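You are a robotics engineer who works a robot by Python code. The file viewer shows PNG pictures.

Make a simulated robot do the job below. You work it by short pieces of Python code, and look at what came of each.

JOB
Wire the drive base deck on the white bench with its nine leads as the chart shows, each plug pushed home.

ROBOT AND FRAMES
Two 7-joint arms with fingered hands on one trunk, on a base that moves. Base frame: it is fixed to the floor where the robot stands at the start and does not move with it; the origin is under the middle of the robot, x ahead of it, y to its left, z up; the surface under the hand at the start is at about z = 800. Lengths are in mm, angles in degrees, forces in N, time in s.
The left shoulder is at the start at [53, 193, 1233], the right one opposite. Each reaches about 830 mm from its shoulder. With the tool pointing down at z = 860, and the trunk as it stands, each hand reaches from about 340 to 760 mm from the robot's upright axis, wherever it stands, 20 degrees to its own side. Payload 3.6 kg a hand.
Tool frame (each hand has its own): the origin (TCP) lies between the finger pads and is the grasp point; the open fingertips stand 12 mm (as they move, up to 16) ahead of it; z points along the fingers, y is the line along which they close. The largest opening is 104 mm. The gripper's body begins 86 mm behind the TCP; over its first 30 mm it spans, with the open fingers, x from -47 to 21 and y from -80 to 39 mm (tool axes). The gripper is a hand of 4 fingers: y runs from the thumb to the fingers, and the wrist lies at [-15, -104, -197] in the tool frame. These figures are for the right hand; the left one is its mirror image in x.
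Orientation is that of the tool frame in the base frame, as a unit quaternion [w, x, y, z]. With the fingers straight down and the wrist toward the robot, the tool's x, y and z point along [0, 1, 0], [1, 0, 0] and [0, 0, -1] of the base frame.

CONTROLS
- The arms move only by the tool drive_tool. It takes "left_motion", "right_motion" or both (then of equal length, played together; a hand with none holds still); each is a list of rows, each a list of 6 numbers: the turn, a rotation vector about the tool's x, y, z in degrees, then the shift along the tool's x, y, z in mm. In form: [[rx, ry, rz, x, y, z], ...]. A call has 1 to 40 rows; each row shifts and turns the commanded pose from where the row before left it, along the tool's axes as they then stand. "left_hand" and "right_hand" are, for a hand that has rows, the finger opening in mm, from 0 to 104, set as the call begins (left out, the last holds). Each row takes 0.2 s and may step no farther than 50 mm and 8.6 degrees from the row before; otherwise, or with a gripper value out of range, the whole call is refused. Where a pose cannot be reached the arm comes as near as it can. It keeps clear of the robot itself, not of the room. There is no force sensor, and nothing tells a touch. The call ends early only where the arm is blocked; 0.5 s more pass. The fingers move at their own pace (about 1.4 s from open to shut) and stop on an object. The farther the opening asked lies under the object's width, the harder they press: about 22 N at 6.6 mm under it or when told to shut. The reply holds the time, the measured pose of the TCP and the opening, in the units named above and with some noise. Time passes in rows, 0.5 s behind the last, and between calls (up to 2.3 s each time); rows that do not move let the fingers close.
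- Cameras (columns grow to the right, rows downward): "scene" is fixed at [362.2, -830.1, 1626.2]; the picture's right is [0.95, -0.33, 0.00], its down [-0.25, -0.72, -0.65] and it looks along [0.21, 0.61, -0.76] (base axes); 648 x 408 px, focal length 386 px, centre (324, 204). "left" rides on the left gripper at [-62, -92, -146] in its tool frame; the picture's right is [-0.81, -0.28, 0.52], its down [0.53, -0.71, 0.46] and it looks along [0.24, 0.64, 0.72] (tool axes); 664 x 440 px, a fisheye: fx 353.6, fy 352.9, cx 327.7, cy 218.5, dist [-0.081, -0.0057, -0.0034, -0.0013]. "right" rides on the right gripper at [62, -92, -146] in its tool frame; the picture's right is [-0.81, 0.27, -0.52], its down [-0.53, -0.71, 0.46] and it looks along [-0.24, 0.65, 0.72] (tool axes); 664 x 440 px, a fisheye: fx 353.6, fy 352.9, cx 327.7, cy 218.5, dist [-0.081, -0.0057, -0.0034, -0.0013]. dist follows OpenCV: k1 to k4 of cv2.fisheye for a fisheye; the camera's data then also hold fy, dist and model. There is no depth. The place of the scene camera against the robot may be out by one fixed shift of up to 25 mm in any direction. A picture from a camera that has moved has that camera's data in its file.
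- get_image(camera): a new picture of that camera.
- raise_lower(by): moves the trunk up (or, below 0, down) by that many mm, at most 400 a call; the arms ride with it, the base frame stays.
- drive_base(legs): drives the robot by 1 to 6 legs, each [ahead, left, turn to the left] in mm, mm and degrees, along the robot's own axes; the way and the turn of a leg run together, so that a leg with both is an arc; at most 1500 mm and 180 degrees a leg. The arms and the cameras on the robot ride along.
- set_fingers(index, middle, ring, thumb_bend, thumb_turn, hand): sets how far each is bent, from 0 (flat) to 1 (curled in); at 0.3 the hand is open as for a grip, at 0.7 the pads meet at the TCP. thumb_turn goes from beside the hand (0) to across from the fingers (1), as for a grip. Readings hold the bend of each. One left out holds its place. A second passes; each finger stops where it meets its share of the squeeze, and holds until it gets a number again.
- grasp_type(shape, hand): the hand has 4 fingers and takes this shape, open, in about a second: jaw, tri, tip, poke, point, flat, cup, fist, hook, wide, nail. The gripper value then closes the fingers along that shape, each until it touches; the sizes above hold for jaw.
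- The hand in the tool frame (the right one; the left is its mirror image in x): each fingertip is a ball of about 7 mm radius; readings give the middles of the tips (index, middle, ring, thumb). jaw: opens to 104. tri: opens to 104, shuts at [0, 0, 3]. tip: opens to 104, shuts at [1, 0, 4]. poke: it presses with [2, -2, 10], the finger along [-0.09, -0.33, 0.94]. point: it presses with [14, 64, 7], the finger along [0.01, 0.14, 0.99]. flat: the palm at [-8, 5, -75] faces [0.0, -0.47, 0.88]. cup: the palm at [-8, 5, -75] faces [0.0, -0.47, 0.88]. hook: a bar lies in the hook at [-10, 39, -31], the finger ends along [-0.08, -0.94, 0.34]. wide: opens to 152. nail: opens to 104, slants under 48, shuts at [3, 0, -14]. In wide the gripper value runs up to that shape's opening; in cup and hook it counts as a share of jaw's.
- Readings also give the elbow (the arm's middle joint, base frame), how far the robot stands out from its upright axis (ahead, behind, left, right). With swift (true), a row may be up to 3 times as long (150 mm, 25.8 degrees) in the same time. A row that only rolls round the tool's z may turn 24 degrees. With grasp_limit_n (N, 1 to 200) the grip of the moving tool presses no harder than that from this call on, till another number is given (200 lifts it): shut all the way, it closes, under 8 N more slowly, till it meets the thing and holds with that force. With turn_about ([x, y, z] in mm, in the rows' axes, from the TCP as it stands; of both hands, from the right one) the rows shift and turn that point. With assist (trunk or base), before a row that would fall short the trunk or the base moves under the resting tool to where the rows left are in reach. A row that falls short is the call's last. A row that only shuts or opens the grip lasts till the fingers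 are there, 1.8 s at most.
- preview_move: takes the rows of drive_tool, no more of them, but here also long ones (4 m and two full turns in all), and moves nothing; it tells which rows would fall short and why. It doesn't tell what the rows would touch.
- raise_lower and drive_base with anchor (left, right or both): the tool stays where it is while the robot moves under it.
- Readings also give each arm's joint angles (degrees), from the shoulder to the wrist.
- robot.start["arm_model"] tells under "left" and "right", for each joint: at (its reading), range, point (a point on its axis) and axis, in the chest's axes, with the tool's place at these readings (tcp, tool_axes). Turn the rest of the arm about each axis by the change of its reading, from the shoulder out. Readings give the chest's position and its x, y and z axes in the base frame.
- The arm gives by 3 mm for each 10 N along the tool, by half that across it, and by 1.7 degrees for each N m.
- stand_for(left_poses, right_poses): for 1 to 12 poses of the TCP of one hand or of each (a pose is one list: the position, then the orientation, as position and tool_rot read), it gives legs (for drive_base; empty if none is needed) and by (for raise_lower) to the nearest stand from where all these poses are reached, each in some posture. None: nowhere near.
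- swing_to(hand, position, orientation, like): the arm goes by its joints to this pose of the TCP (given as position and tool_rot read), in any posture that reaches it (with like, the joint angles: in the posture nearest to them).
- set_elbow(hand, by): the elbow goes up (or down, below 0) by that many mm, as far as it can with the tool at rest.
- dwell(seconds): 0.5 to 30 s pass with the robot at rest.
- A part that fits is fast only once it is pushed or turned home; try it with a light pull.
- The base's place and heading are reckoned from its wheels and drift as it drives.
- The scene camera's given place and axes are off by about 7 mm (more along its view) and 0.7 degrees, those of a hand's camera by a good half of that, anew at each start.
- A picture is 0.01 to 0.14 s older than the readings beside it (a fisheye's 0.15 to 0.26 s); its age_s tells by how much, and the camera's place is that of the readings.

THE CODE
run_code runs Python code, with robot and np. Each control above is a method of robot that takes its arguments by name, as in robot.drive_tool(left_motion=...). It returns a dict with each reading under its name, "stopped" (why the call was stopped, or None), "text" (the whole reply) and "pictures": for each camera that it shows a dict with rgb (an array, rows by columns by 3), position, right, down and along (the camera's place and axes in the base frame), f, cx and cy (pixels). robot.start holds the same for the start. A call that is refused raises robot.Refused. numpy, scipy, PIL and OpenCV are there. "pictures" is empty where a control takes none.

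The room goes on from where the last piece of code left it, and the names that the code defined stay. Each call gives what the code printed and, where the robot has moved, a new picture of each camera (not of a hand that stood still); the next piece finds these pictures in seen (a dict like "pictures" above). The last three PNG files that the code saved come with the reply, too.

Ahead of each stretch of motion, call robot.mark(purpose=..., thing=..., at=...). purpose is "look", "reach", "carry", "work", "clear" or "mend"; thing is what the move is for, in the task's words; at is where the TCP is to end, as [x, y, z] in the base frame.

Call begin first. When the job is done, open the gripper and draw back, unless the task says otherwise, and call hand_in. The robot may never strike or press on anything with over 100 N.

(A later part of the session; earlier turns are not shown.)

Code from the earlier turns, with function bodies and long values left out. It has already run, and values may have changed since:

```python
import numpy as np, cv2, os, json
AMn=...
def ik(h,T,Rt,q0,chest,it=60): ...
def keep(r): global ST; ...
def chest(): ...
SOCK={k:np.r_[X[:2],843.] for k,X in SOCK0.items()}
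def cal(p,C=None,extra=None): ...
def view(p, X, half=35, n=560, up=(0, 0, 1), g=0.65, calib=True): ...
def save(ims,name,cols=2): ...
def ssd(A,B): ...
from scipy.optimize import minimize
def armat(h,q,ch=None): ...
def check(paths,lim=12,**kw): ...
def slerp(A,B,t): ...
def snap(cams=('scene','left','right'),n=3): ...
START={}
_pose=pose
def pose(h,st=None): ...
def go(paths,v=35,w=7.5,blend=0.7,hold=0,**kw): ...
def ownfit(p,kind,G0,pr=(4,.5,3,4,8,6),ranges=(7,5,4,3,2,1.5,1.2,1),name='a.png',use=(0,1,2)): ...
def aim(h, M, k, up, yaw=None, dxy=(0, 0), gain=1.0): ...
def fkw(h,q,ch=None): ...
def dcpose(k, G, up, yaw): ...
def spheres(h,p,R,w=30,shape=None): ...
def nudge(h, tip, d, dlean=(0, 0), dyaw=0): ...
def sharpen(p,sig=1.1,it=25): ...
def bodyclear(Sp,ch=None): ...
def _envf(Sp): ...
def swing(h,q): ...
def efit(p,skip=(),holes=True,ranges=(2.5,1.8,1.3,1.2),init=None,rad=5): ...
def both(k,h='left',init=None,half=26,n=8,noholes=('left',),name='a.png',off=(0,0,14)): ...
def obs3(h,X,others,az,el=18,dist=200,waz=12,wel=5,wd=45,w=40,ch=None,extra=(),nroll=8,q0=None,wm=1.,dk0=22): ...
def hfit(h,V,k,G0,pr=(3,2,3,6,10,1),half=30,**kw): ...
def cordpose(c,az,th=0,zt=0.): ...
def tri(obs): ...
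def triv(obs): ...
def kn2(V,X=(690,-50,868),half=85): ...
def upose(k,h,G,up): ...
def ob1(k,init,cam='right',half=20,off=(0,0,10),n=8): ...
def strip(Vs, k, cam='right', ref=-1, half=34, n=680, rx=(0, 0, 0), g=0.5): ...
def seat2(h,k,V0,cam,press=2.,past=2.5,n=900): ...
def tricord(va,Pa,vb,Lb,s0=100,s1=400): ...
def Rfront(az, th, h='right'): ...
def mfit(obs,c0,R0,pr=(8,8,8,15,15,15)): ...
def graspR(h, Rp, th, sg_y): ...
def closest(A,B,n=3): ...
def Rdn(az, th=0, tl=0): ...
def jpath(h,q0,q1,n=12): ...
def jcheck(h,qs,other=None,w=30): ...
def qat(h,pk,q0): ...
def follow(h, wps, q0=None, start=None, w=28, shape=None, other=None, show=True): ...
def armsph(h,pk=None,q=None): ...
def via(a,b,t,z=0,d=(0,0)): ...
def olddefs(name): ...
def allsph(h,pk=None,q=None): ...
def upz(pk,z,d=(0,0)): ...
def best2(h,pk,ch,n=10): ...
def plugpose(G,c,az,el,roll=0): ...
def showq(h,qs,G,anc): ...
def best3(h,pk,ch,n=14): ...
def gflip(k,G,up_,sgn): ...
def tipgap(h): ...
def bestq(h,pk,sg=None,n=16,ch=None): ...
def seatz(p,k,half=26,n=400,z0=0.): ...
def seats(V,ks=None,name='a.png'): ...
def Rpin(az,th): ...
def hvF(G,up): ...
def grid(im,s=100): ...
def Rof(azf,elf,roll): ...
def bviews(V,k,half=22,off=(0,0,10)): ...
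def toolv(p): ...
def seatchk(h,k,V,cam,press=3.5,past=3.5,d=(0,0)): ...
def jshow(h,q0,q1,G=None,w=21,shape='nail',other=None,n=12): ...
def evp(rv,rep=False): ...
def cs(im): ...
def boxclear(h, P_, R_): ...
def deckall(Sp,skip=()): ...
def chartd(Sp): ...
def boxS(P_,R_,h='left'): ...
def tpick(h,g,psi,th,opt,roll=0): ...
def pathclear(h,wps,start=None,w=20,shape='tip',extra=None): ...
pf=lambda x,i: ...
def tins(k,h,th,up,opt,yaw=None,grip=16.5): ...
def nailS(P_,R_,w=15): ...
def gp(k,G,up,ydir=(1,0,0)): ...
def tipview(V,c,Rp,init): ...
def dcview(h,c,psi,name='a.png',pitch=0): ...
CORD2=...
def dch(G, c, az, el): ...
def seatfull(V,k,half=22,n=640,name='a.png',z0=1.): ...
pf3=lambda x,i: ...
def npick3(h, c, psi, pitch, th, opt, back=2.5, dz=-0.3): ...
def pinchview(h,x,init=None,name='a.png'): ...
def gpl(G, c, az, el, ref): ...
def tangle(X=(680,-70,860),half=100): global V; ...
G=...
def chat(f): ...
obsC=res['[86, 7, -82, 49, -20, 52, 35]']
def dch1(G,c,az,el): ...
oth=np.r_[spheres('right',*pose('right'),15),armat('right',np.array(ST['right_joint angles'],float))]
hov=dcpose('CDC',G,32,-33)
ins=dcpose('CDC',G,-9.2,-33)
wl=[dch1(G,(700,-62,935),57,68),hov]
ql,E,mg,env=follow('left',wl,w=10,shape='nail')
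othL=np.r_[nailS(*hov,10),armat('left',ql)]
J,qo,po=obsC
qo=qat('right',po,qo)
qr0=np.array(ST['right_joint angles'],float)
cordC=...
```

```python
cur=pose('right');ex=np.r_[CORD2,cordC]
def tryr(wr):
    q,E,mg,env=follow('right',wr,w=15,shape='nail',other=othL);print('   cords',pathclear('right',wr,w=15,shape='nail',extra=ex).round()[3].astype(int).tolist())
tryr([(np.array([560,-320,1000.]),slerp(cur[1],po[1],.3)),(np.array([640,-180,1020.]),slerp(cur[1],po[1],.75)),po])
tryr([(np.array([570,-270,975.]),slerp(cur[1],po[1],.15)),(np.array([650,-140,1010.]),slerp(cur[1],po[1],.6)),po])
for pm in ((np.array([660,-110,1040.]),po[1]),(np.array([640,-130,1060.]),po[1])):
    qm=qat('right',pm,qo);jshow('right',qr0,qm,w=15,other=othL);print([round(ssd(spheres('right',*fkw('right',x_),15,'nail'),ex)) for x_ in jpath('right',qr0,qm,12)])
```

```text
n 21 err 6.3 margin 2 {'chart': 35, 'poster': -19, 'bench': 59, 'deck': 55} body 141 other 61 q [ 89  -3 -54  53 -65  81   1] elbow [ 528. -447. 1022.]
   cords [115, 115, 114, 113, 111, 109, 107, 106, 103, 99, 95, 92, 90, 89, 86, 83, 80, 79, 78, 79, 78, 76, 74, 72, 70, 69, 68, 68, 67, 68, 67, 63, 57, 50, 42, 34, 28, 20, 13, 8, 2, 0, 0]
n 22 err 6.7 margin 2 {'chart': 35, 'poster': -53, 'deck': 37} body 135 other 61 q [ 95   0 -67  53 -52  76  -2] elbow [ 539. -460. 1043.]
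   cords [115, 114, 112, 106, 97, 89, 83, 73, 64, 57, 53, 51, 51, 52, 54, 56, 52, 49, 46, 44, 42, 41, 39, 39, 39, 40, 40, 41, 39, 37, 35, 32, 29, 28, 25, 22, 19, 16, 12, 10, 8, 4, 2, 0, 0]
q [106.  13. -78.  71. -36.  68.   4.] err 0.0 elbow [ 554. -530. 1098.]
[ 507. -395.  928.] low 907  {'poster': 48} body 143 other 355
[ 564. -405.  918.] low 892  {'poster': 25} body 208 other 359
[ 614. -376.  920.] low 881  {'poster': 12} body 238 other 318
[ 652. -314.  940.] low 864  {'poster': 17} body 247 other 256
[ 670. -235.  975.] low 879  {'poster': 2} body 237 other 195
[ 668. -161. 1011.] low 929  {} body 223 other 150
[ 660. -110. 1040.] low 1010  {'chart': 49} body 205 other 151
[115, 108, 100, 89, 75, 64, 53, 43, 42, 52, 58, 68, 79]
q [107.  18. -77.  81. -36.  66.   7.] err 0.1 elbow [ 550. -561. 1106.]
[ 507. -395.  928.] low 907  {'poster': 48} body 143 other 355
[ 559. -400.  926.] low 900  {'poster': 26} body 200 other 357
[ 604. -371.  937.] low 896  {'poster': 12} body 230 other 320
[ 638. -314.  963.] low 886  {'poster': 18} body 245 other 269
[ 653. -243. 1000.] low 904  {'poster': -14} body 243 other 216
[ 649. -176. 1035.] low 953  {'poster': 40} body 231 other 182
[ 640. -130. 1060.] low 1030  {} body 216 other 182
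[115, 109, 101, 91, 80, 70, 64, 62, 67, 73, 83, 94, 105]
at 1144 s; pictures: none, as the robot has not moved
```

```python
ch_=chest();rngR=AMn['right']['rng']
def legcost(qa,qb,n=8,rep=False,skipend=False):
    J=0;mins=[999]*4
    for i,q in enumerate(jpath('right',qa,qb,n)[1:]):
        P_,R_=fkw('right',q,ch_);Sp=spheres('right',P_,R_,15,'nail');A=armat('right',q,ch_);al=np.r_[Sp,A]
        en=min(_envf(al).values());cd=ssd(al,CORD2);c2=ssd(al,cordC);ot=ssd(al,othL);bd=bodyclear(al[:21],ch_)
        J+=(max(0,40-en)/6)**2+(max(0,25-cd)/8)**2+(max(0,(5 if skipend and i>=n-2 else 20)-c2)/10)**2+(max(0,40-ot)/6)**2+(max(0,40-bd)/8)**2
        mins=np.minimum(mins,[en,min(cd,c2),ot,bd])
    if rep: print('env,cord,other,body',np.round(mins))
    return J
def tot(qm):
    mg=np.min(np.minimum(qm-rngR[:,0],rngR[:,1]-qm))
    return legcost(qr0,qm)+legcost(qm,qo,skipend=True)+(np.abs(qm-qr0).max()+np.abs(qo-qm).max())/60+(np.linalg.norm(qm-qr0)+np.linalg.norm(qo-qm))/150+(max(0,8-mg)/3)**2
best=[]
for q0_ in ([60,25,-70,120,-30,-10,40],[50,20,-50,115,-35,0,45]):
    o=minimize(tot,np.array(q0_,float),method='Powell',options=dict(xtol=.5,ftol=.01,maxfev=500));best.append((o.fun,o.x));print(round(o.fun,1),o.x.round(),fkw('right',o.x)[0].round());legcost(qr0,o.x,12,True);legcost(o.x,qo,12,True)
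```

```text
14.8 [ 64.  21. -34. 122. -33.   0.  46.] [ 690. -253. 1225.]
env,cord,other,body [ 23. 115. 300. 154.]
env,cord,other,body [ 35.   0.  62. 182.]
14.0 [ 69.  18. -35. 120. -34.  40.  38.] [ 541. -200. 1246.]
env,cord,other,body [ 23. 112. 232.  84.]
env,cord,other,body [ 35.   0.  62. 108.]
at 1144 s; pictures: none, as the robot has not moved
```

```python
def tot2(qm):
    mg=np.min(np.minimum(qm-rngR[:,0],rngR[:,1]-qm));P_=fkw('right',qm,ch_)[0]
    return legcost(qr0,qm)+legcost(qm,qo,skipend=True)+(np.abs(qm-qr0).max()+np.abs(qo-qm).max())/60+(max(0,8-mg)/3)**2+(max(0,P_[2]-1030)/25)**2
for q0_ in ([25,35,-45,135,-40,-10,60],[40,20,-50,120,-35,20,30],[60,15,-70,105,-35,20,30]):
    o=minimize(tot2,np.array(q0_,float),method='Powell',options=dict(xtol=.5,ftol=.01,maxfev=600));best.append((o.fun,o.x));print(round(o.fun,1),o.x.round(),fkw('right',o.x)[0].round());legcost(qr0,o.x,12,True);legcost(o.x,qo,12,True)
```

```text
18.3 [ 43.  36. -24. 136. -19. -58.  27.] [ 732. -484. 1028.]
env,cord,other,body [ 36. 117. 371. 152.]
env,cord,other,body [ 22.   0.  62. 178.]
15.5 [ 60.  25. -35. 118.  15. -37.  13.] [ 771. -288. 1032.]
env,cord,other,body [ 23. 101. 254. 157.]
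env,cord,other,body [ 35.   0.  62. 182.]
14.3 [ 88.   4. -64.  94.  48. -31.  -5.] [ 683.  -27. 1038.]
env,cord,other,body [ 22.  35.  96. 164.]
env,cord,other,body [ 35.   0.  62. 182.]
at 1144 s; pictures: none, as the robot has not moved
```

```python
for q0_ in ([10,45,-30,140,-50,-20,90],[20,25,-45,140,-60,-40,80]):
    qe=qat('right',cur,q0_)
    for wr in ([(np.array([570,-290,985.]),slerp(cur[1],po[1],.25)),(np.array([645,-160,1015.]),slerp(cur[1],po[1],.7)),po],):
        follow('right',wr,q0=qe,start=cur,w=15,shape='nail',other=othL)
    for qm in (best[-1][1],best[-2][1]): legcost(qe,qm,12,True)
def tot3(x):
    qa,qb=x[:7],x[7:];o=0
    for qm in (qa,qb):
        mg=np.min(np.minimum(qm-rngR[:,0],rngR[:,1]-qm));o+=(max(0,8-mg)/3)**2+(max(0,fkw('right',qm,ch_)[0][2]-1020)/25)**2
    return o+legcost(qr0,qa,4)+legcost(qa,qb,8)+legcost(qb,qo,4,skipend=True)+(np.abs(qa-qr0).max()+np.abs(qb-qa).max()+np.abs(qo-qb).max())/60
o=minimize(tot3,np.r_[[15,35,-35,135,-30,-20,70],[85,5,-66,90,0,10,20]].astype(float),method='Powell',options=dict(xtol=.5,ftol=.01,maxfev=1100));qa,qb=o.x[:7],o.x[7:];print(o.fun,qa.round(),qb.round(),fkw('right',qa)[0].round(),fkw('right',qb)[0].round());legcost(qr0,qa,10,True);legcost(qa,qb,12,True);legcost(qb,qo,10,True)
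```

```text
q [ -6.  75.  -2. 142. -35.   7.  98.] err 6.7 elbow [ 226. -789. 1076.]
n 21 err 6.3 margin 2 {'chart': 35, 'poster': -27, 'deck': 51} body 141 other 61 q [ 90  -3 -57  53 -63  80   1] elbow [ 531. -450. 1025.]
env,cord,other,body [ 23.  41.  96. 169.]
env,cord,other,body [ 23. 102. 254. 162.]
q [ -6.  76.  -3. 142. -32.   7.  95.] err 6.7 elbow [ 228. -789. 1078.]
n 21 err 6.3 margin 2 {'chart': 35, 'poster': -30, 'deck': 51} body 141 other 61 q [ 91  -2 -58  53 -61  80   0] elbow [ 532. -452. 1027.]
env,cord,other,body [ 23.  39.  96. 169.]
env,cord,other,body [ 23. 102. 254. 162.]
5.41999328992927 [ 51.  35. -84. 134. -14.  16.  37.] [106.  22. -98. 122.  36.  -3.   1.] [ 322. -143.  982.] [488. -79. 999.]
env,cord,other,body [38. 88. 78. 40.]
env,cord,other,body [34. 61. 56. 50.]
env,cord,other,body [ 35.   0.  62. 158.]
at 1144 s; pictures: none, as the robot has not moved
```

```python
def plen(qa,qb): 
    P=np.array([fkw('right',q,ch_)[0] for q in jpath('right',qa,qb,4)]);return np.linalg.norm(np.diff(P,axis=0),axis=1).sum()
def tot4(x):
    qa,qb=x[:7],x[7:];return tot3(x)+(plen(qr0,qa)+plen(qa,qb)+plen(qb,qo))/120
o=minimize(tot4,np.r_[[35,38,-55,135,-25,5,55],[85,15,-80,100,-15,25,20]].astype(float),method='Powell',options=dict(xtol=.5,ftol=.005,maxfev=1500));qa,qb=o.x[:7],o.x[7:];print(o.fun,qa.round(),qb.round(),fkw('right',qa)[0].round(),fkw('right',qb)[0].round(),plen(qr0,qa)+plen(qa,qb)+plen(qb,qo));legcost(qr0,qa,10,True);legcost(qa,qb,12,True);legcost(qb,qo,10,True)
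pa=fkw('right',qa);pb=fkw('right',qb)
wr=[pb,po];follow('right',wr,q0=qa,start=pa,w=15,shape='nail',other=othL);print(pathclear('right',wr,start=pa,w=15,shape='nail',extra=ex).round()[3].astype(int).tolist())
```

```text
14.495134744006354 [ 25.  43. -51. 138. -64.   5.  52.] [101.  16. -87. 104. -38.  22.  45.] [ 477. -224.  931.] [ 540.  -45. 1014.] 545.633645172557
env,cord,other,body [ 49.  44. 184. 115.]
env,cord,other,body [ 26.  25.  57. 125.]
env,cord,other,body [ 35.   0.  60. 182.]
n 15 err 0.2 margin 7 {'chart': 35, 'poster': -7, 'bench': 49, 'deck': 28} body 115 other 59 q [ 94   0 -66  53 -53  76  -2] elbow [ 538. -460. 1040.]
[44, 44, 42, 37, 33, 32, 35, 39, 42, 45, 46, 51, 48, 43, 42, 46, 52, 52, 39, 26, 18, 14, 19, 19, 23, 18, 12, 8, 2, 0, 0]
at 1144 s; pictures: none, as the robot has not moved
```

```python
robot.mark(purpose='carry',thing='red DC plug to COMPUTER DC',at=hov[0].round().tolist())
wl=[dch1(G,(700,-62,935),57,68),hov]
if check({'left':wl},v=16,w=6):
    go({'left':wl},v=16,w=6,hold=1);print(tipgap('left'),ST['left_fingertips'])
    W=snap(('left','right','scene'),6);Gn=ownfit(W['left'],'DC',G,pr=(3,1,1.5,4,6,1),ranges=(3,2,1.5,1.2,1),name='b.png');X=np.array([630,-190,900.]);save([view(sharpen(W['right'],1.,12),X,170,950,g=.6)['rgb'],view(W['scene'],X,190,950)['rgb']],'a.png')
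```

```text
left max err 0.1 q end [ 71.  37. -22.  46. 115. -96. -13.] elbow [443.  77. 988.] wrist [718. 154. 940.]
  clear {'left': 195, 'door': 92, 'back': 111, 'chart': 68, 'poster': 625, 'bench': 61, 'deck': 27} q6 max 96 worst elbow y 176
rows 12 between arms 331
left at [696.2 -64.  887.3] err [-0.7  -1.2  -2.04] 0.46 deg w 5.6 q [ 70.  37. -21.  46. 114. -96. -13.] elbow [442.4, 74.1, 985.0] t 1146.7
19.3 [[-3.7, 8.0, -13.7], [8.2, -2.9, -59.0], [25.1, -4.2, -65.5], [-3.0, -11.3, -14.3]]
x [ 0.61 -0.89  0.41 -3.72 14.97 -0.01] 
sd [0.48 0.55 0.71 0.72 0.94 1.  ] inl [58] med res 0.32
G [  0.51  -3.03 -11.31] axis [1.   0.03 0.02] y [-0.03  1.   -0.01]
at 1147 s; pictures: scene, left, b.png, a.png
```

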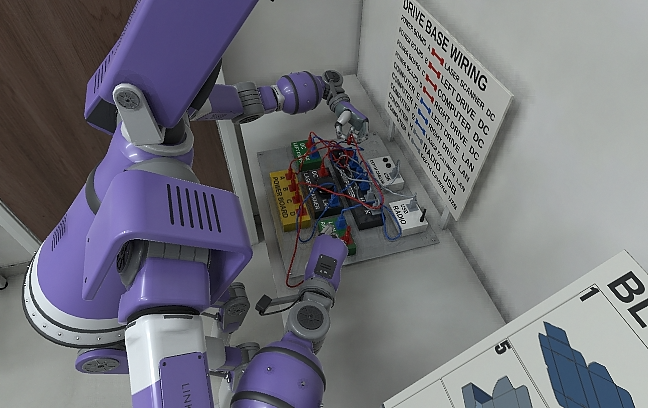

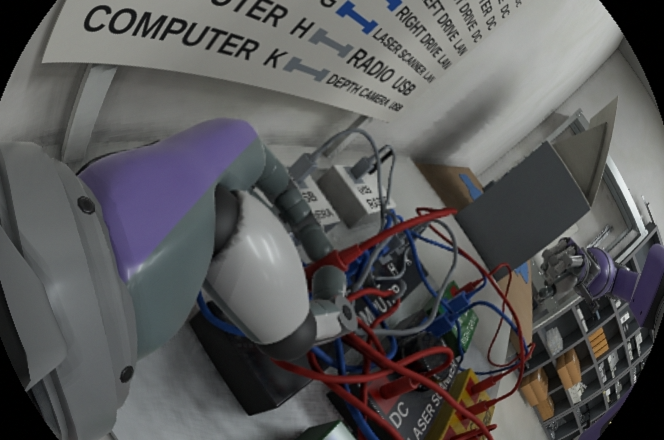

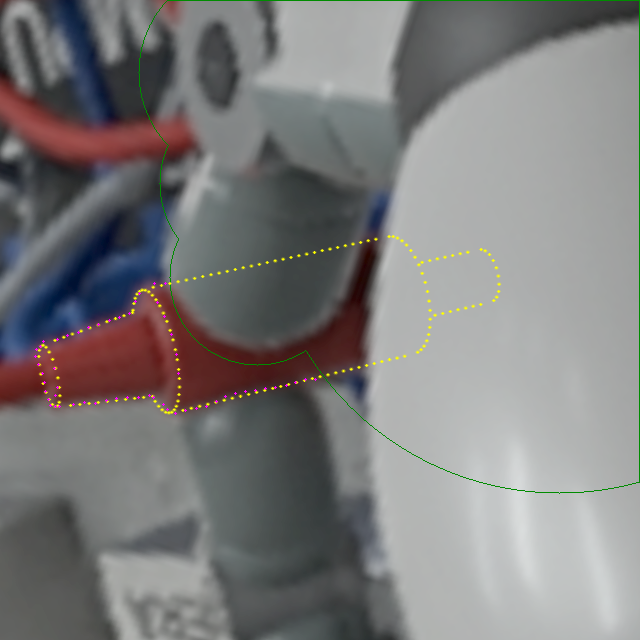

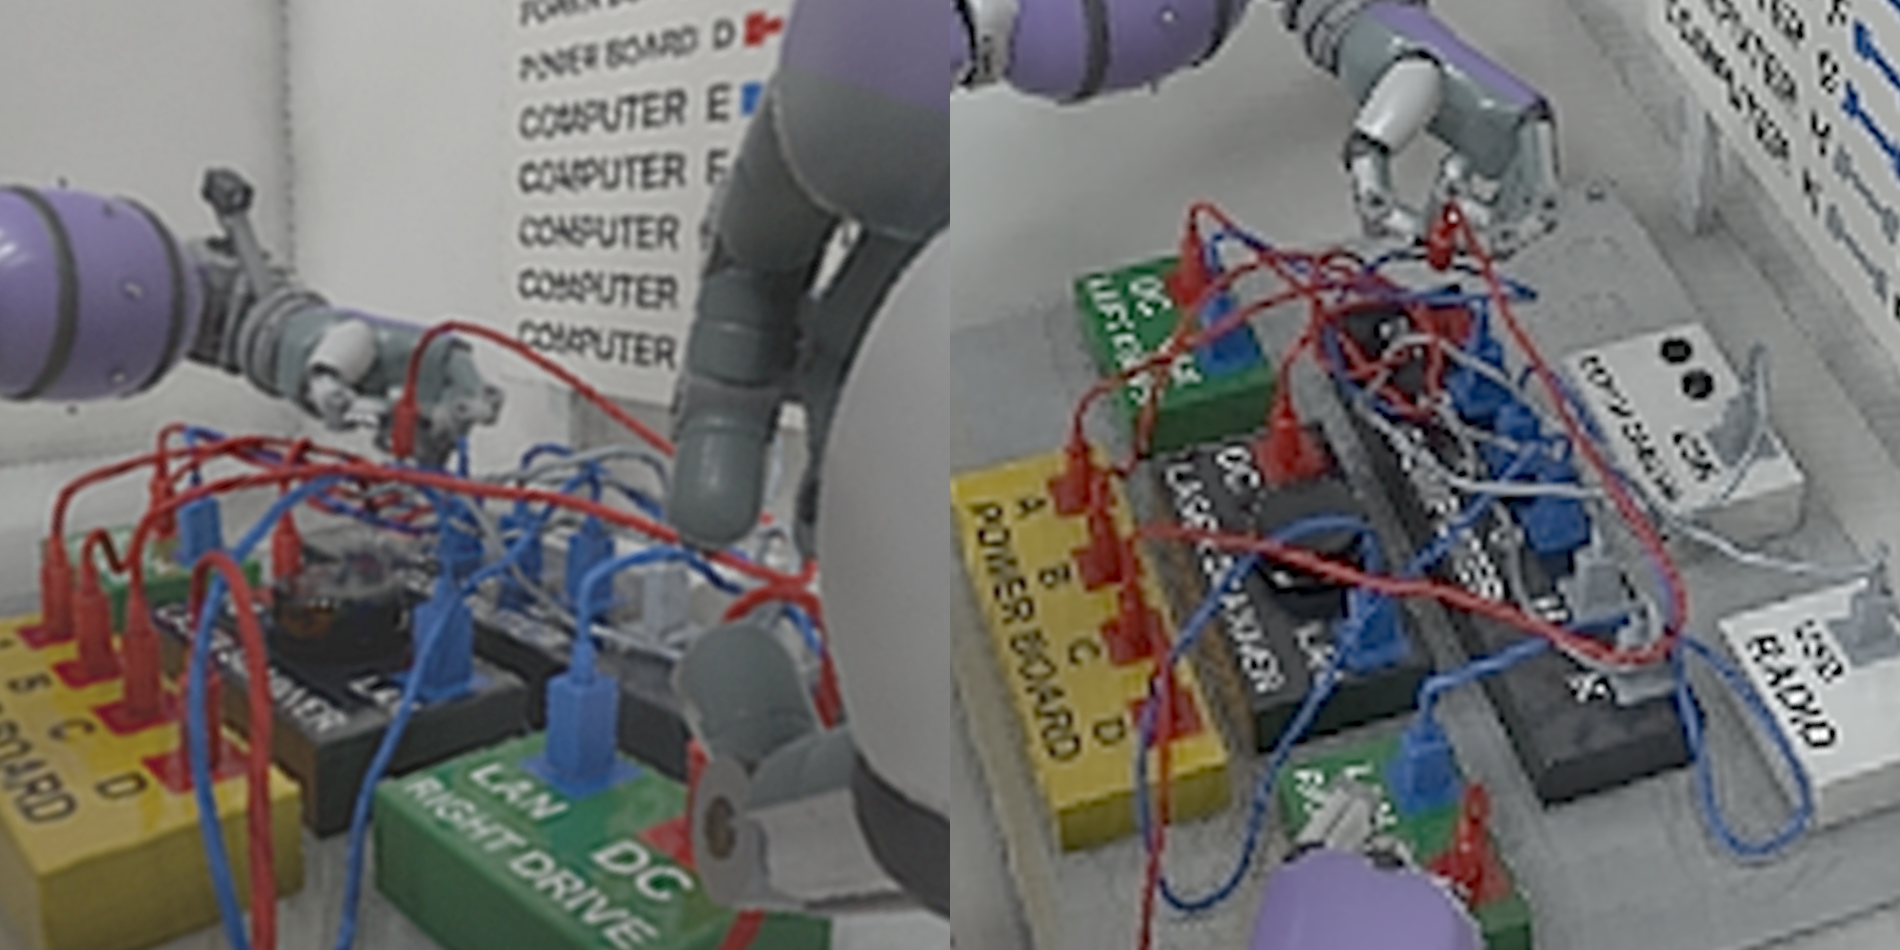

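```python
va=view(sharpen(W['right'],1.,12),X,170,950,g=.6);vb=view(W['scene'],X,190,950)
Pc_=tricord(va,[(412,370),(425,335),(450,325),(520,350),(600,400),(660,445)],vb,[(492,235),(495,210),(505,205),(530,260),(570,340),(620,420),(680,510),(725,580),(725,640)],100,700);print(Pc_)
cordC=np.array([[*(Pc_[i,:3]*(1-t)+Pc_[i+1,:3]*t),4] for i in range(len(Pc_)-1) for t in (0,.33,.66)]+[[*Pc_[-1,:3],4],[690,-260,892,4],[670,-295,885,4],[620,-265,895,4],[580,-230,905,4],[540,-195,905,4]],float);ex=np.r_[CORD2,cordC]
othL=np.r_[nailS(*pose('left'),10),armat('left',np.array(ST['left_joint angles'],float))]
obsC=obs3('right',SOCK['CDC']+[0,0,8],[othL,cordC+[0,0,0,-12]],112,el=30,dist=215,waz=3,wel=4,wd=50,w=15,q0=[98,3,-76,55,-36,69,-8],dk0=30)
J,qo,po=obsC;legcost(qr0,qa,10,True);legcost(qa,qb,12,True);legcost(qb,qo,10,True)
```

```text
[[ 693.   -67.6  920.5    0.1]
 [ 679.9  -95.3  939.8    0.1]
 [ 685.8 -105.6  944.5    0.4]
 [ 681.8 -155.9  938.1    0.3]
 [ 686.7 -196.3  922.1    0.6]
 [ 692.8 -221.6  907.7    0.7]]
J 0.1 az/el/d 111 30 214 uv [129. 132.] tcp [681. -66. 989.] cam [ 769. -224.  955.] q [ 97.   2. -75.  54. -36.  70. -11.] elbow [ 544. -474. 1052.] env 34 deck 56 other 35 body 183 turn 3
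J 0.1 az/el/d 112 30 216 uv [139. 124.] tcp [691. -63. 990.] cam [ 770. -225.  956.] q [ 97.   2. -75.  55. -36.  67. -10.] elbow [ 544. -474. 1053.] env 34 deck 58 other 34 body 183 turn 3
J 1.1 az/el/d 110 30 248 uv [197.  92.] tcp [747. -73. 992.] cam [ 776. -253.  972.] q [101.   6. -77.  59. -38.  52.   3.] elbow [ 549. -494. 1067.] env 34 deck 58 other 40 body 191 turn 18
env,cord,other,body [ 49.  44. 184. 115.]
env,cord,other,body [ 26.  25.  58. 125.]
env,cord,other,body [ 35.  23.  63. 183.]
at 1147 s; pictures: none, as the robot has not moved
```

```python
robot.mark(purpose='look',thing='COMPUTER DC socket, hidden from the left camera',at=po[0].round().tolist())
qn=lambda:np.array(ST['right_joint angles'],float)
swing('right',qa)
if legcost(qn(),qb,12,True)<25:
    swing('right',qb)
    if legcost(qn(),qo,10,True)<12:
        swing('right',qo);print(tipgap('left'));V=both('CDC',noholes=('left',),half=34,off=(0,0,26));M=hfit('left',V,'CDC',Gn,name='b.png')
```

```text
stopped None q [ 26.  44. -52. 138. -56.   5.  45.] pos [475.9, -223.3, 931.3] elbow [258.4, -684.6, 915.0] t 1148.7
env,cord,other,body [ 27.  25.  58. 124.]
stopped None q [100.  16. -87. 104. -38.  22.  46.] pos [538.9, -46.4, 1013.5] elbow [542.0, -547.0, 1061.8] t 1151.7
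env,cord,other,body [ 35.  23.  63. 183.]
stopped None q [ 97.   2. -74.  54. -37.  68. -10.] pos [690.7, -63.2, 988.5] elbow [544.2, -470.9, 1048.8] t 1153.7
19.3
left 0 479 med 0.35 [-0.21 -0.02  0.06 -0.78 -1.66 -0.93] sd [0.2  0.13 0.43]
right 0 276 med 0.37 [-0.56  0.4   0.46  1.54  4.79  5.05] sd [0.35 0.44 0.82]
left picture right [-1.   -0.09  0.  ] elev 42 px/mm 11.5
right picture right [ 0.93  0.38 -0.  ] elev 29 px/mm 11.5
x [ 0.45 -0.35 -0.32 -2.07  3.07  0.07] 
sd [0.08 0.16 0.13 0.52 0.37 0.98] inl [51, 23] med res 0.21
tip-socket [-1.27  5.28 30.  ] lean x,y deg [ 5.01 17.41] yaw -28.9 | G [  0.99  -3.36 -11.61] axis [ 1.   -0.01 -0.03] vis-kin [-1.46 -1.15 -0.53]
at 1154 s; pictures: scene, right, a.png, b.png
```

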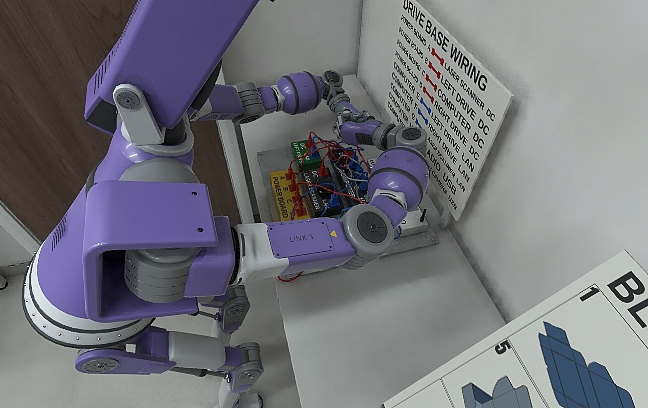

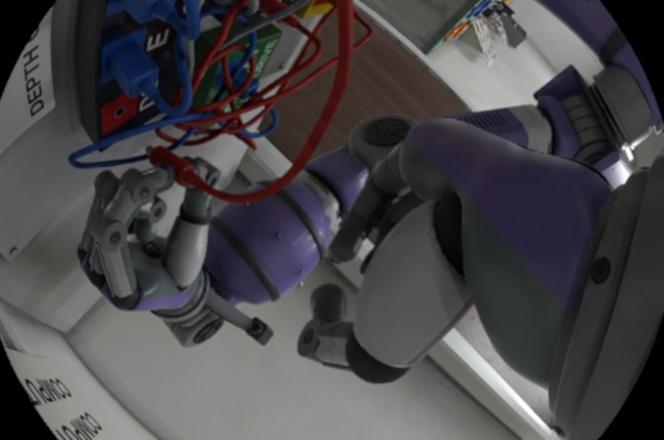

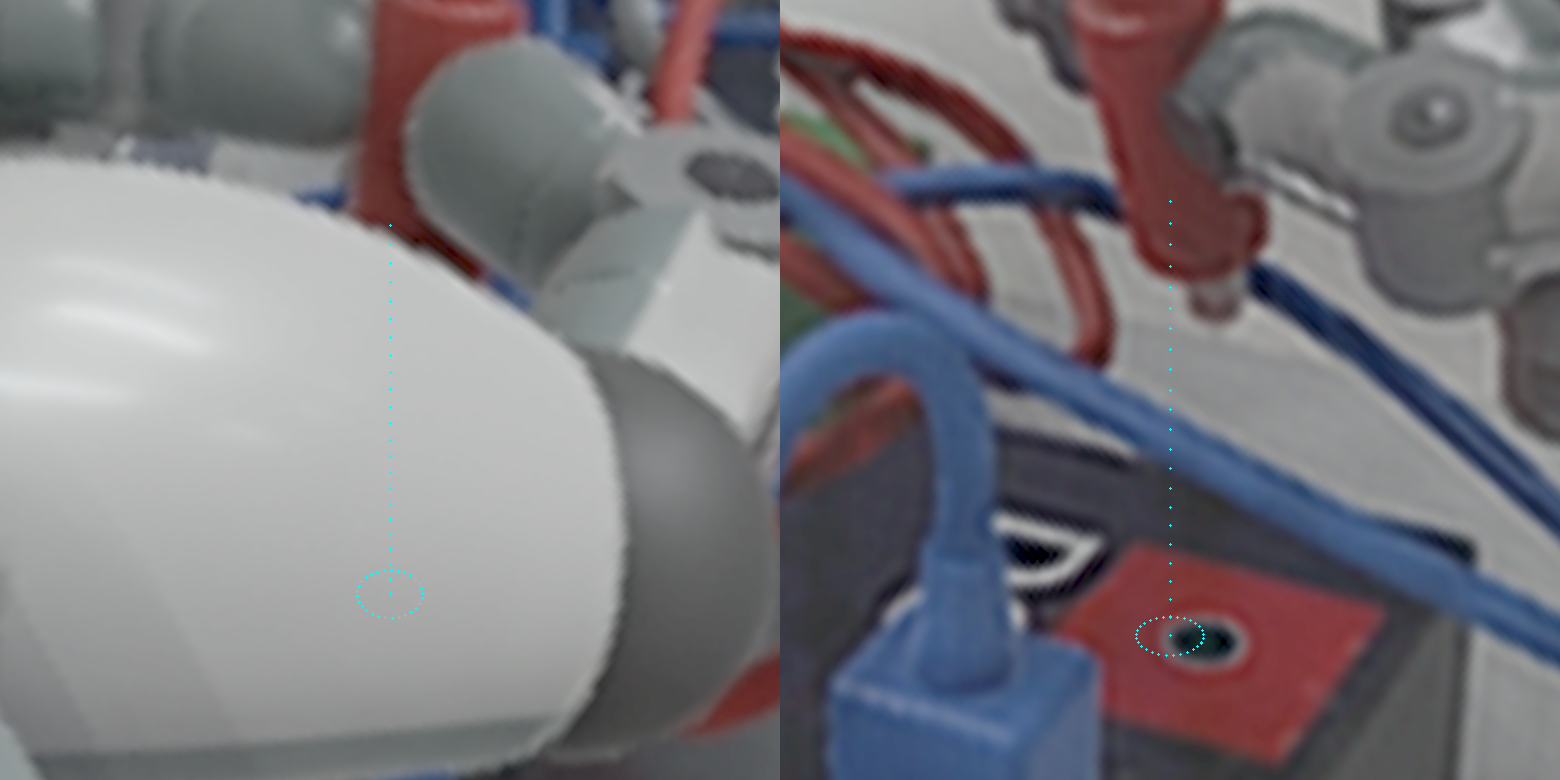

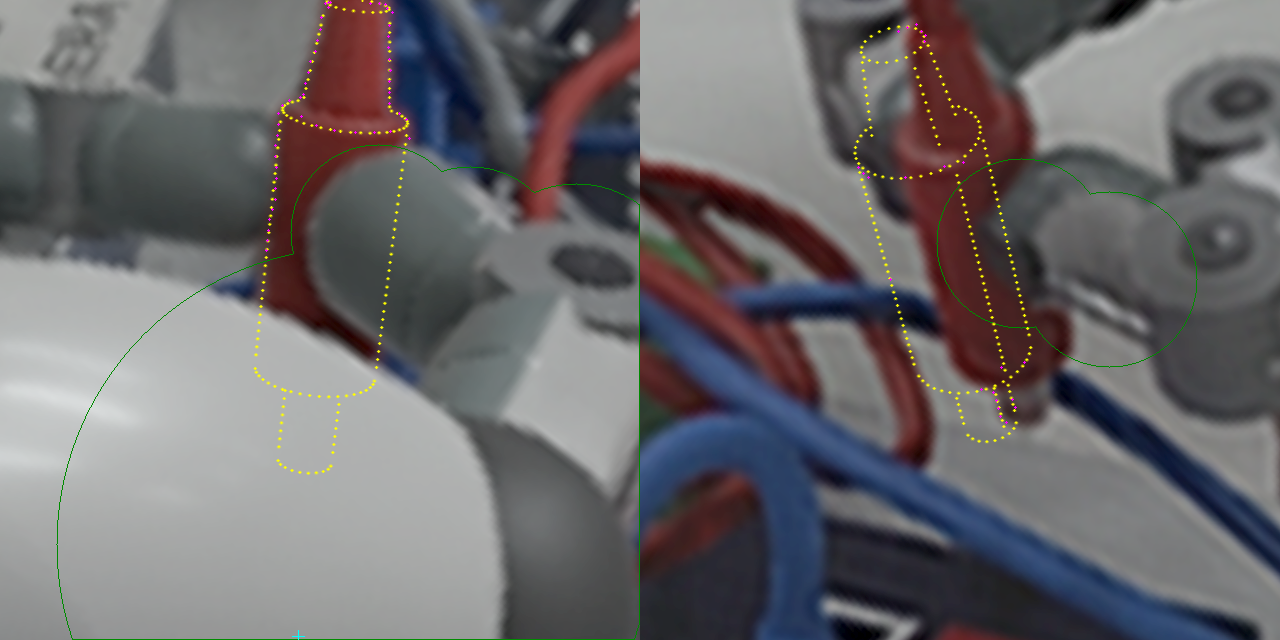

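```python
p=V['right']
for init in ([0.1,0.1,0,-3,4,1],[0,0,0,0,3,1],[0,0,0,-3,0,0]):
    efit(p,skip=(),holes=True,init=init,ranges=(2.5,1.8,1.3,1.2));v=view(cal(p,extra=p['pnp']),SOCK['CDC'],12,240,calib=False);g=v['rgb'].astype(float).sum(2);g=cv2.GaussianBlur(g,(0,0),10)[70:170,70:170];j,i=np.unravel_index(g.argmin(),g.shape);print('hole offset mm',(i-50)/10,(j-50)/10,list(p['obs']))
```

```text
right 0 328 med 0.46 [ 0.14  0.07  0.12 -4.35  5.6   1.4 ] sd [0.27 0.3  0.52]
hole offset mm 0.1 -0.1 []
right 0 330 med 0.46 [ 0.15  0.07  0.11 -4.37  5.58  1.36] sd [0.27 0.3  0.52]
hole offset mm 0.1 -0.1 []
right 0 325 med 0.45 [ 0.15  0.08  0.13 -4.31  5.59  1.35] sd [0.27 0.3  0.53]
hole offset mm 0.1 -0.1 []
at 1154 s; pictures: none, as the robot has not moved
```

```python
M=hfit('left',V,'CDC',M['G'],name='b.png')
S0=dict(START)
for g in (0.3,.45,.6):
    pk_=aim('left',M,'CDC',-9.2,gain=g);Sp=nailS(*pk_,10);B=boxS(*pk_);q,e,pts=ik('left',*pk_,np.array(ST['left_joint angles'],float),chest(),60);A=armat('left',q)
    print(g,pk_[0].round(),'theta %.1f'%np.degrees(np.arcsin(-pk_[1][2,2])),'low',(Sp[:,2]-Sp[:,3]).round().astype(int).tolist(),'box',B[:,2].min().round(),'arm',(A[:,2]-A[:,3]).min().round(),deckall(Sp),deckall(A),q.round(),'%.1f'%e)
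START.clear();START.update(S0)
```

```text
x [-0.04  0.1  -0.13  0.81 -0.49  0.45] 
sd [0.07 0.11 0.07 0.38 0.26 0.98] inl [47, 81] med res 0.40
tip-socket [-0.96  5.   29.98] lean x,y deg [ 5.43 16.59] yaw -29.5 | G [  0.95  -3.26 -11.74] axis [ 1.    0.01 -0.02] vis-kin [-1.46 -1.15 -0.53]
0.3 [696. -68. 850.] theta 10.8 low [847, 846, 846, 843, 846, 848, 820, 823, 829, 836, 838, 843, 817, 823, 820, 824, 924] box 817.0 arm 839.0 {'mod': (3, 7)} {} [  77.   30.  -23.   21.  113. -102.  -26.] 0.1
0.45 [697. -67. 850.] theta 8.3 low [847, 846, 846, 842, 846, 848, 819, 822, 827, 835, 837, 841, 814, 819, 814, 814, 918] box 814.0 arm 838.0 {'mod': (2, 11)} {'LDDC': (16, 4)} [  82.   28.  -24.   11.  113. -105.  -31.] 2.5
0.6 [697. -66. 851.] theta 5.7 low [847, 846, 846, 840, 846, 847, 818, 821, 825, 835, 837, 840, 812, 814, 807, 805, 911] box 811.0 arm 839.0 {'mod': (1, 11)} {'LDDC': (14, 4)} [  85.   26.  -21.    4.  110. -108.  -33.] 9.8
at 1154 s; pictures: b.png
```

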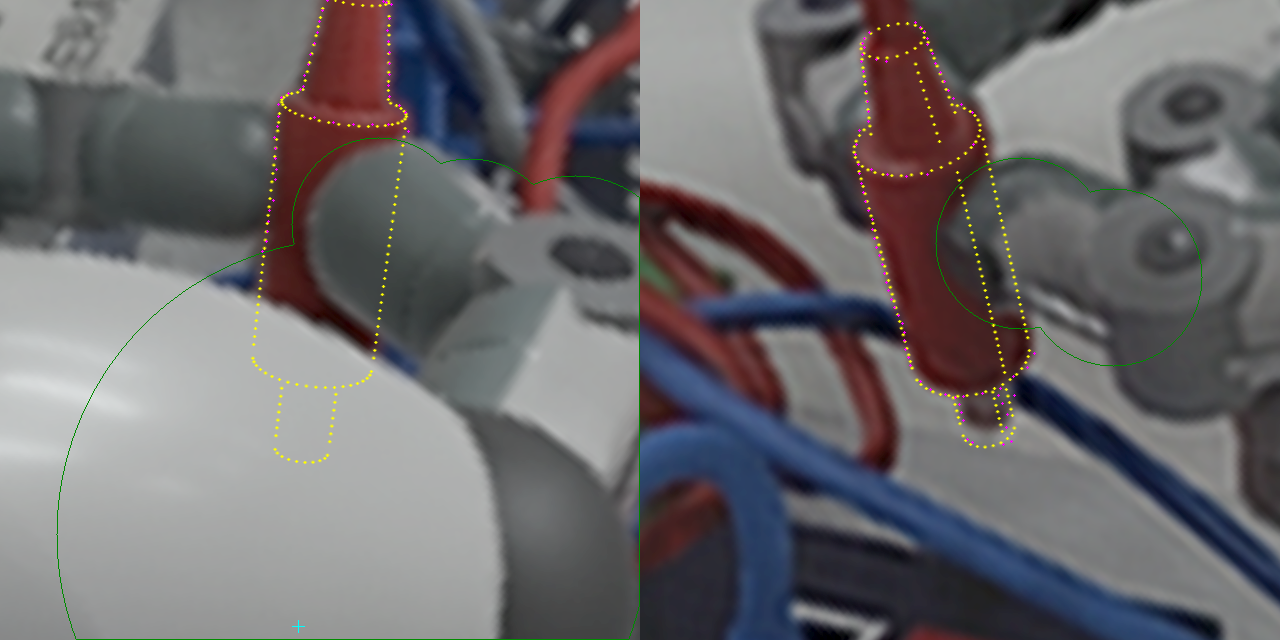

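```python
robot.mark(purpose='carry',thing='red DC plug to COMPUTER DC',at=[696,-66,866])
tip0=M['tip']-M['off'];Pm0,Rm0=_pose('left');tT=Rm0.T@(tip0-Pm0)
r=keep(robot.raise_lower(by=-22,anchor='both'));START.clear();print(r.get('stopped'),chest()[0],ST['left_position'],np.round(ST['left_joint angles']),ST['right_position'],np.round(ST['right_joint angles']))
Pm,Rm=_pose('left');tipc=Pm+Rm@tT;d=SOCK['CDC']+[0,0,9]-M['off']-tipc;print(d)
pk_=nudge('left',tipc,d,dlean=(0.6,-6.6));mid=nudge('left',tipc,d*[.9,.9,.3],dlean=(0.4,-4))
fin=upz(pk_,-18);print(deckall(nailS(*fin,10)),boxS(*fin)[:,2].min());q,E,mg,env=follow('left',[mid,pk_,fin],w=10,shape='nail')
if E<1: go({'left':[mid,pk_]},v=5,w=2,hold=1);print(tipgap('left'));V=both('CDC',init=V,noholes=('left',));M=hfit('left',V,'CDC',M['G'],name='b.png')
```

```text
None [ 236.8 -294.4 1147.9] [696.5, -63.5, 887.8] [ 70.  39. -20.  52. 116. -95.  -8.] [690.5, -63.2, 988.8] [100.   4. -73.  58. -37.  66.  -6.]
[  0.73  -5.19 -20.98]
{'mod': (4, 7)} 819.9756727948908
n 4 err 0.2 margin 15 {'bench': 17, 'deck': -2} body 236 other 999 q [  74   33  -21   34  117 -100  -21] elbow [459.  58. 962.]
left at [696.3 -66.7 868.6] err [-0.73 -0.2  -0.06] 0.40 deg w 5.7 q [ 71.  35. -19.  42. 118. -98. -16.] elbow [449.8, 64.8, 956.8] t 1156.7
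19.3
left 0 422 med 0.31 [-0.19 -0.02  0.11 -1.52 -1.59  0.66] sd [0.18 0.13 0.42]
right 0 306 med 0.44 [ 0.08  0.14 -0.01 -3.83  4.81  1.71] sd [0.27 0.39 0.53]
left picture right [-1.   -0.09  0.  ] elev 35 px/mm 15.0
right picture right [ 0.94  0.35 -0.  ] elev 31 px/mm 15.0
x [ 0.33 -0.39 -0.26 -0.23  1.05  0.22] 
sd [0.07 0.12 0.09 0.39 0.31 0.98] inl [49, 65] med res 0.28
tip-socket [-0.62  0.38 10.32] lean x,y deg [ 6.2  11.54] yaw -29.9 | G [  1.28  -3.65 -12.01] axis [ 1.    0.   -0.04] vis-kin [-1.24 -1.57  0.96]
at 1157 s; pictures: scene, left, a.png, b.png
```

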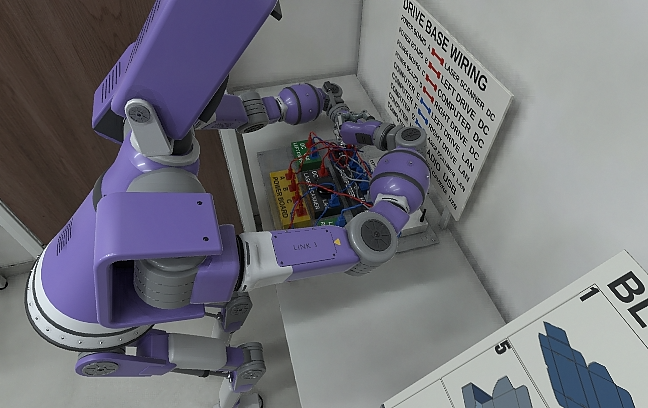

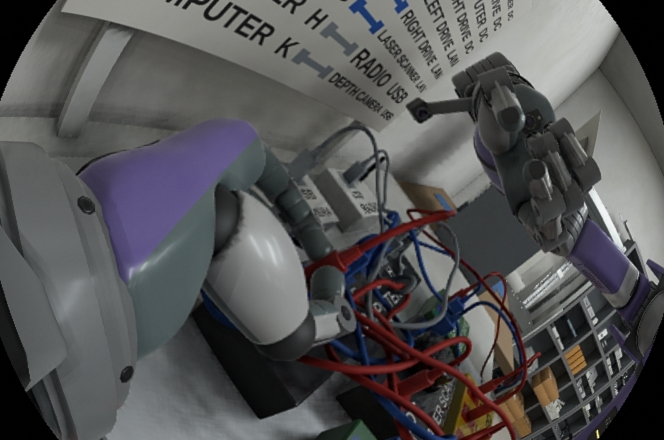

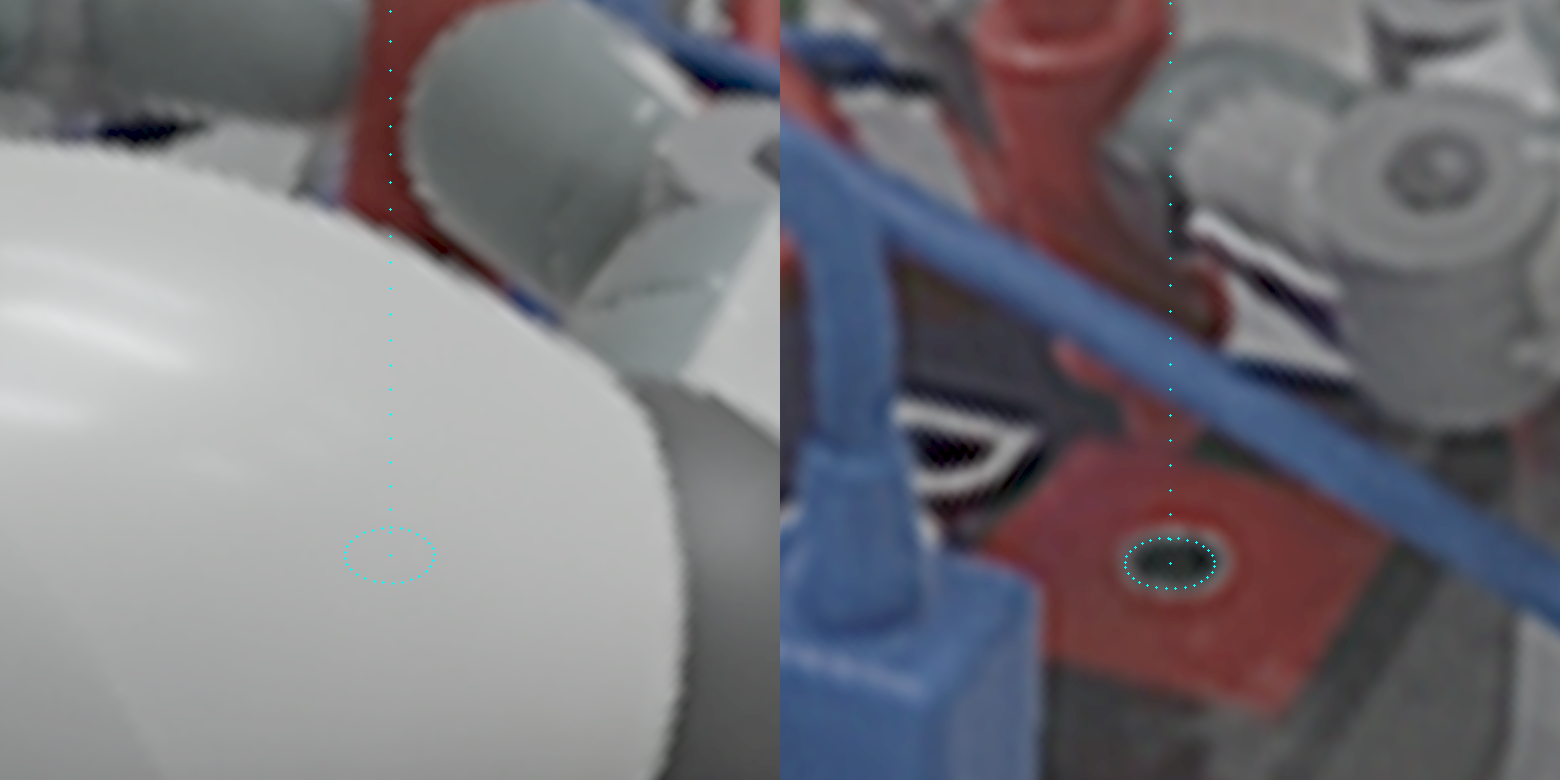

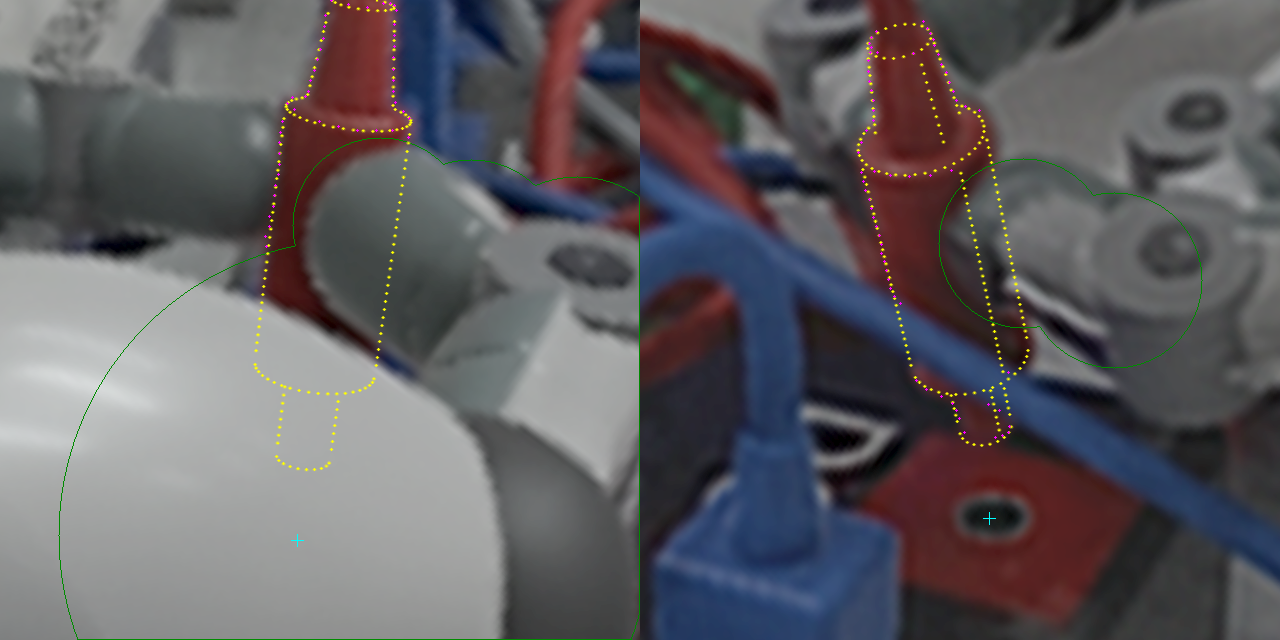

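```python
Pc,Rc_=pose('left');Pm,Rm=_pose('left');tipc=M['tip']-M['off']+(Pc-Pm)
pk_=nudge('left',tipc,[0.9,-0.3,-8.3],dlean=(-1.2,-2.0));fin=upz(pk_,-12);Sp=nailS(*fin,10);print(deckall(Sp),boxS(*fin)[:,2].min(),(Sp[:,2]-Sp[:,3]).min());q,E,mg,env=follow('left',[pk_,fin],w=10,shape='nail')
if E<1: go({'left':[pk_]},v=3,w=1.2,hold=1);print(tipgap('left'));V=both('CDC',init=V,noholes=('left',),half=18,off=(0,0,9));M=hfit('left',V,'CDC',M['G'],name='b.png')
```

```text
{'mod': (1, 11)} 814.6491681453615 810.4858748924801
n 3 err 0.3 margin 13 {'bench': 9, 'deck': -1} body 233 other 999 q [  76   31  -21   27  116 -102  -23] elbow [471.  50. 969.]
left at [698.2 -67.1 861.8] err [-0.16 -1.01  0.76] 0.43 deg w 3.1 q [  74.   33.  -20.   34.  118. -101.  -19.] elbow [459.8, 58.6, 965.0] t 1158.3
19.6
left 0 412 med 0.29 [-0.07 -0.02  0.15 -1.26 -1.55  0.96] sd [0.17 0.12 0.33]
right 0 293 med 0.39 [-0.04  0.14  0.04 -3.61  4.63  1.98] sd [0.27 0.36 0.52]
left picture right [-1.   -0.06  0.  ] elev 33 px/mm 21.7
right picture right [ 0.94  0.35 -0.  ] elev 33 px/mm 21.7
x [-0.13  0.1   0.07  4.57 -0.33  0.43] 
sd [0.08 0.12 0.08 0.4  0.24 0.98] inl [53, 64] med res 0.40
tip-socket [ 2.83 -1.08  3.67] lean x,y deg [9.07 6.86] yaw -31.4 | G [  1.15  -3.55 -11.93] axis [ 1.    0.08 -0.03] vis-kin [-0.85 -0.74  1.58]
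at 1158 s; pictures: scene, left, a.png, b.png
```

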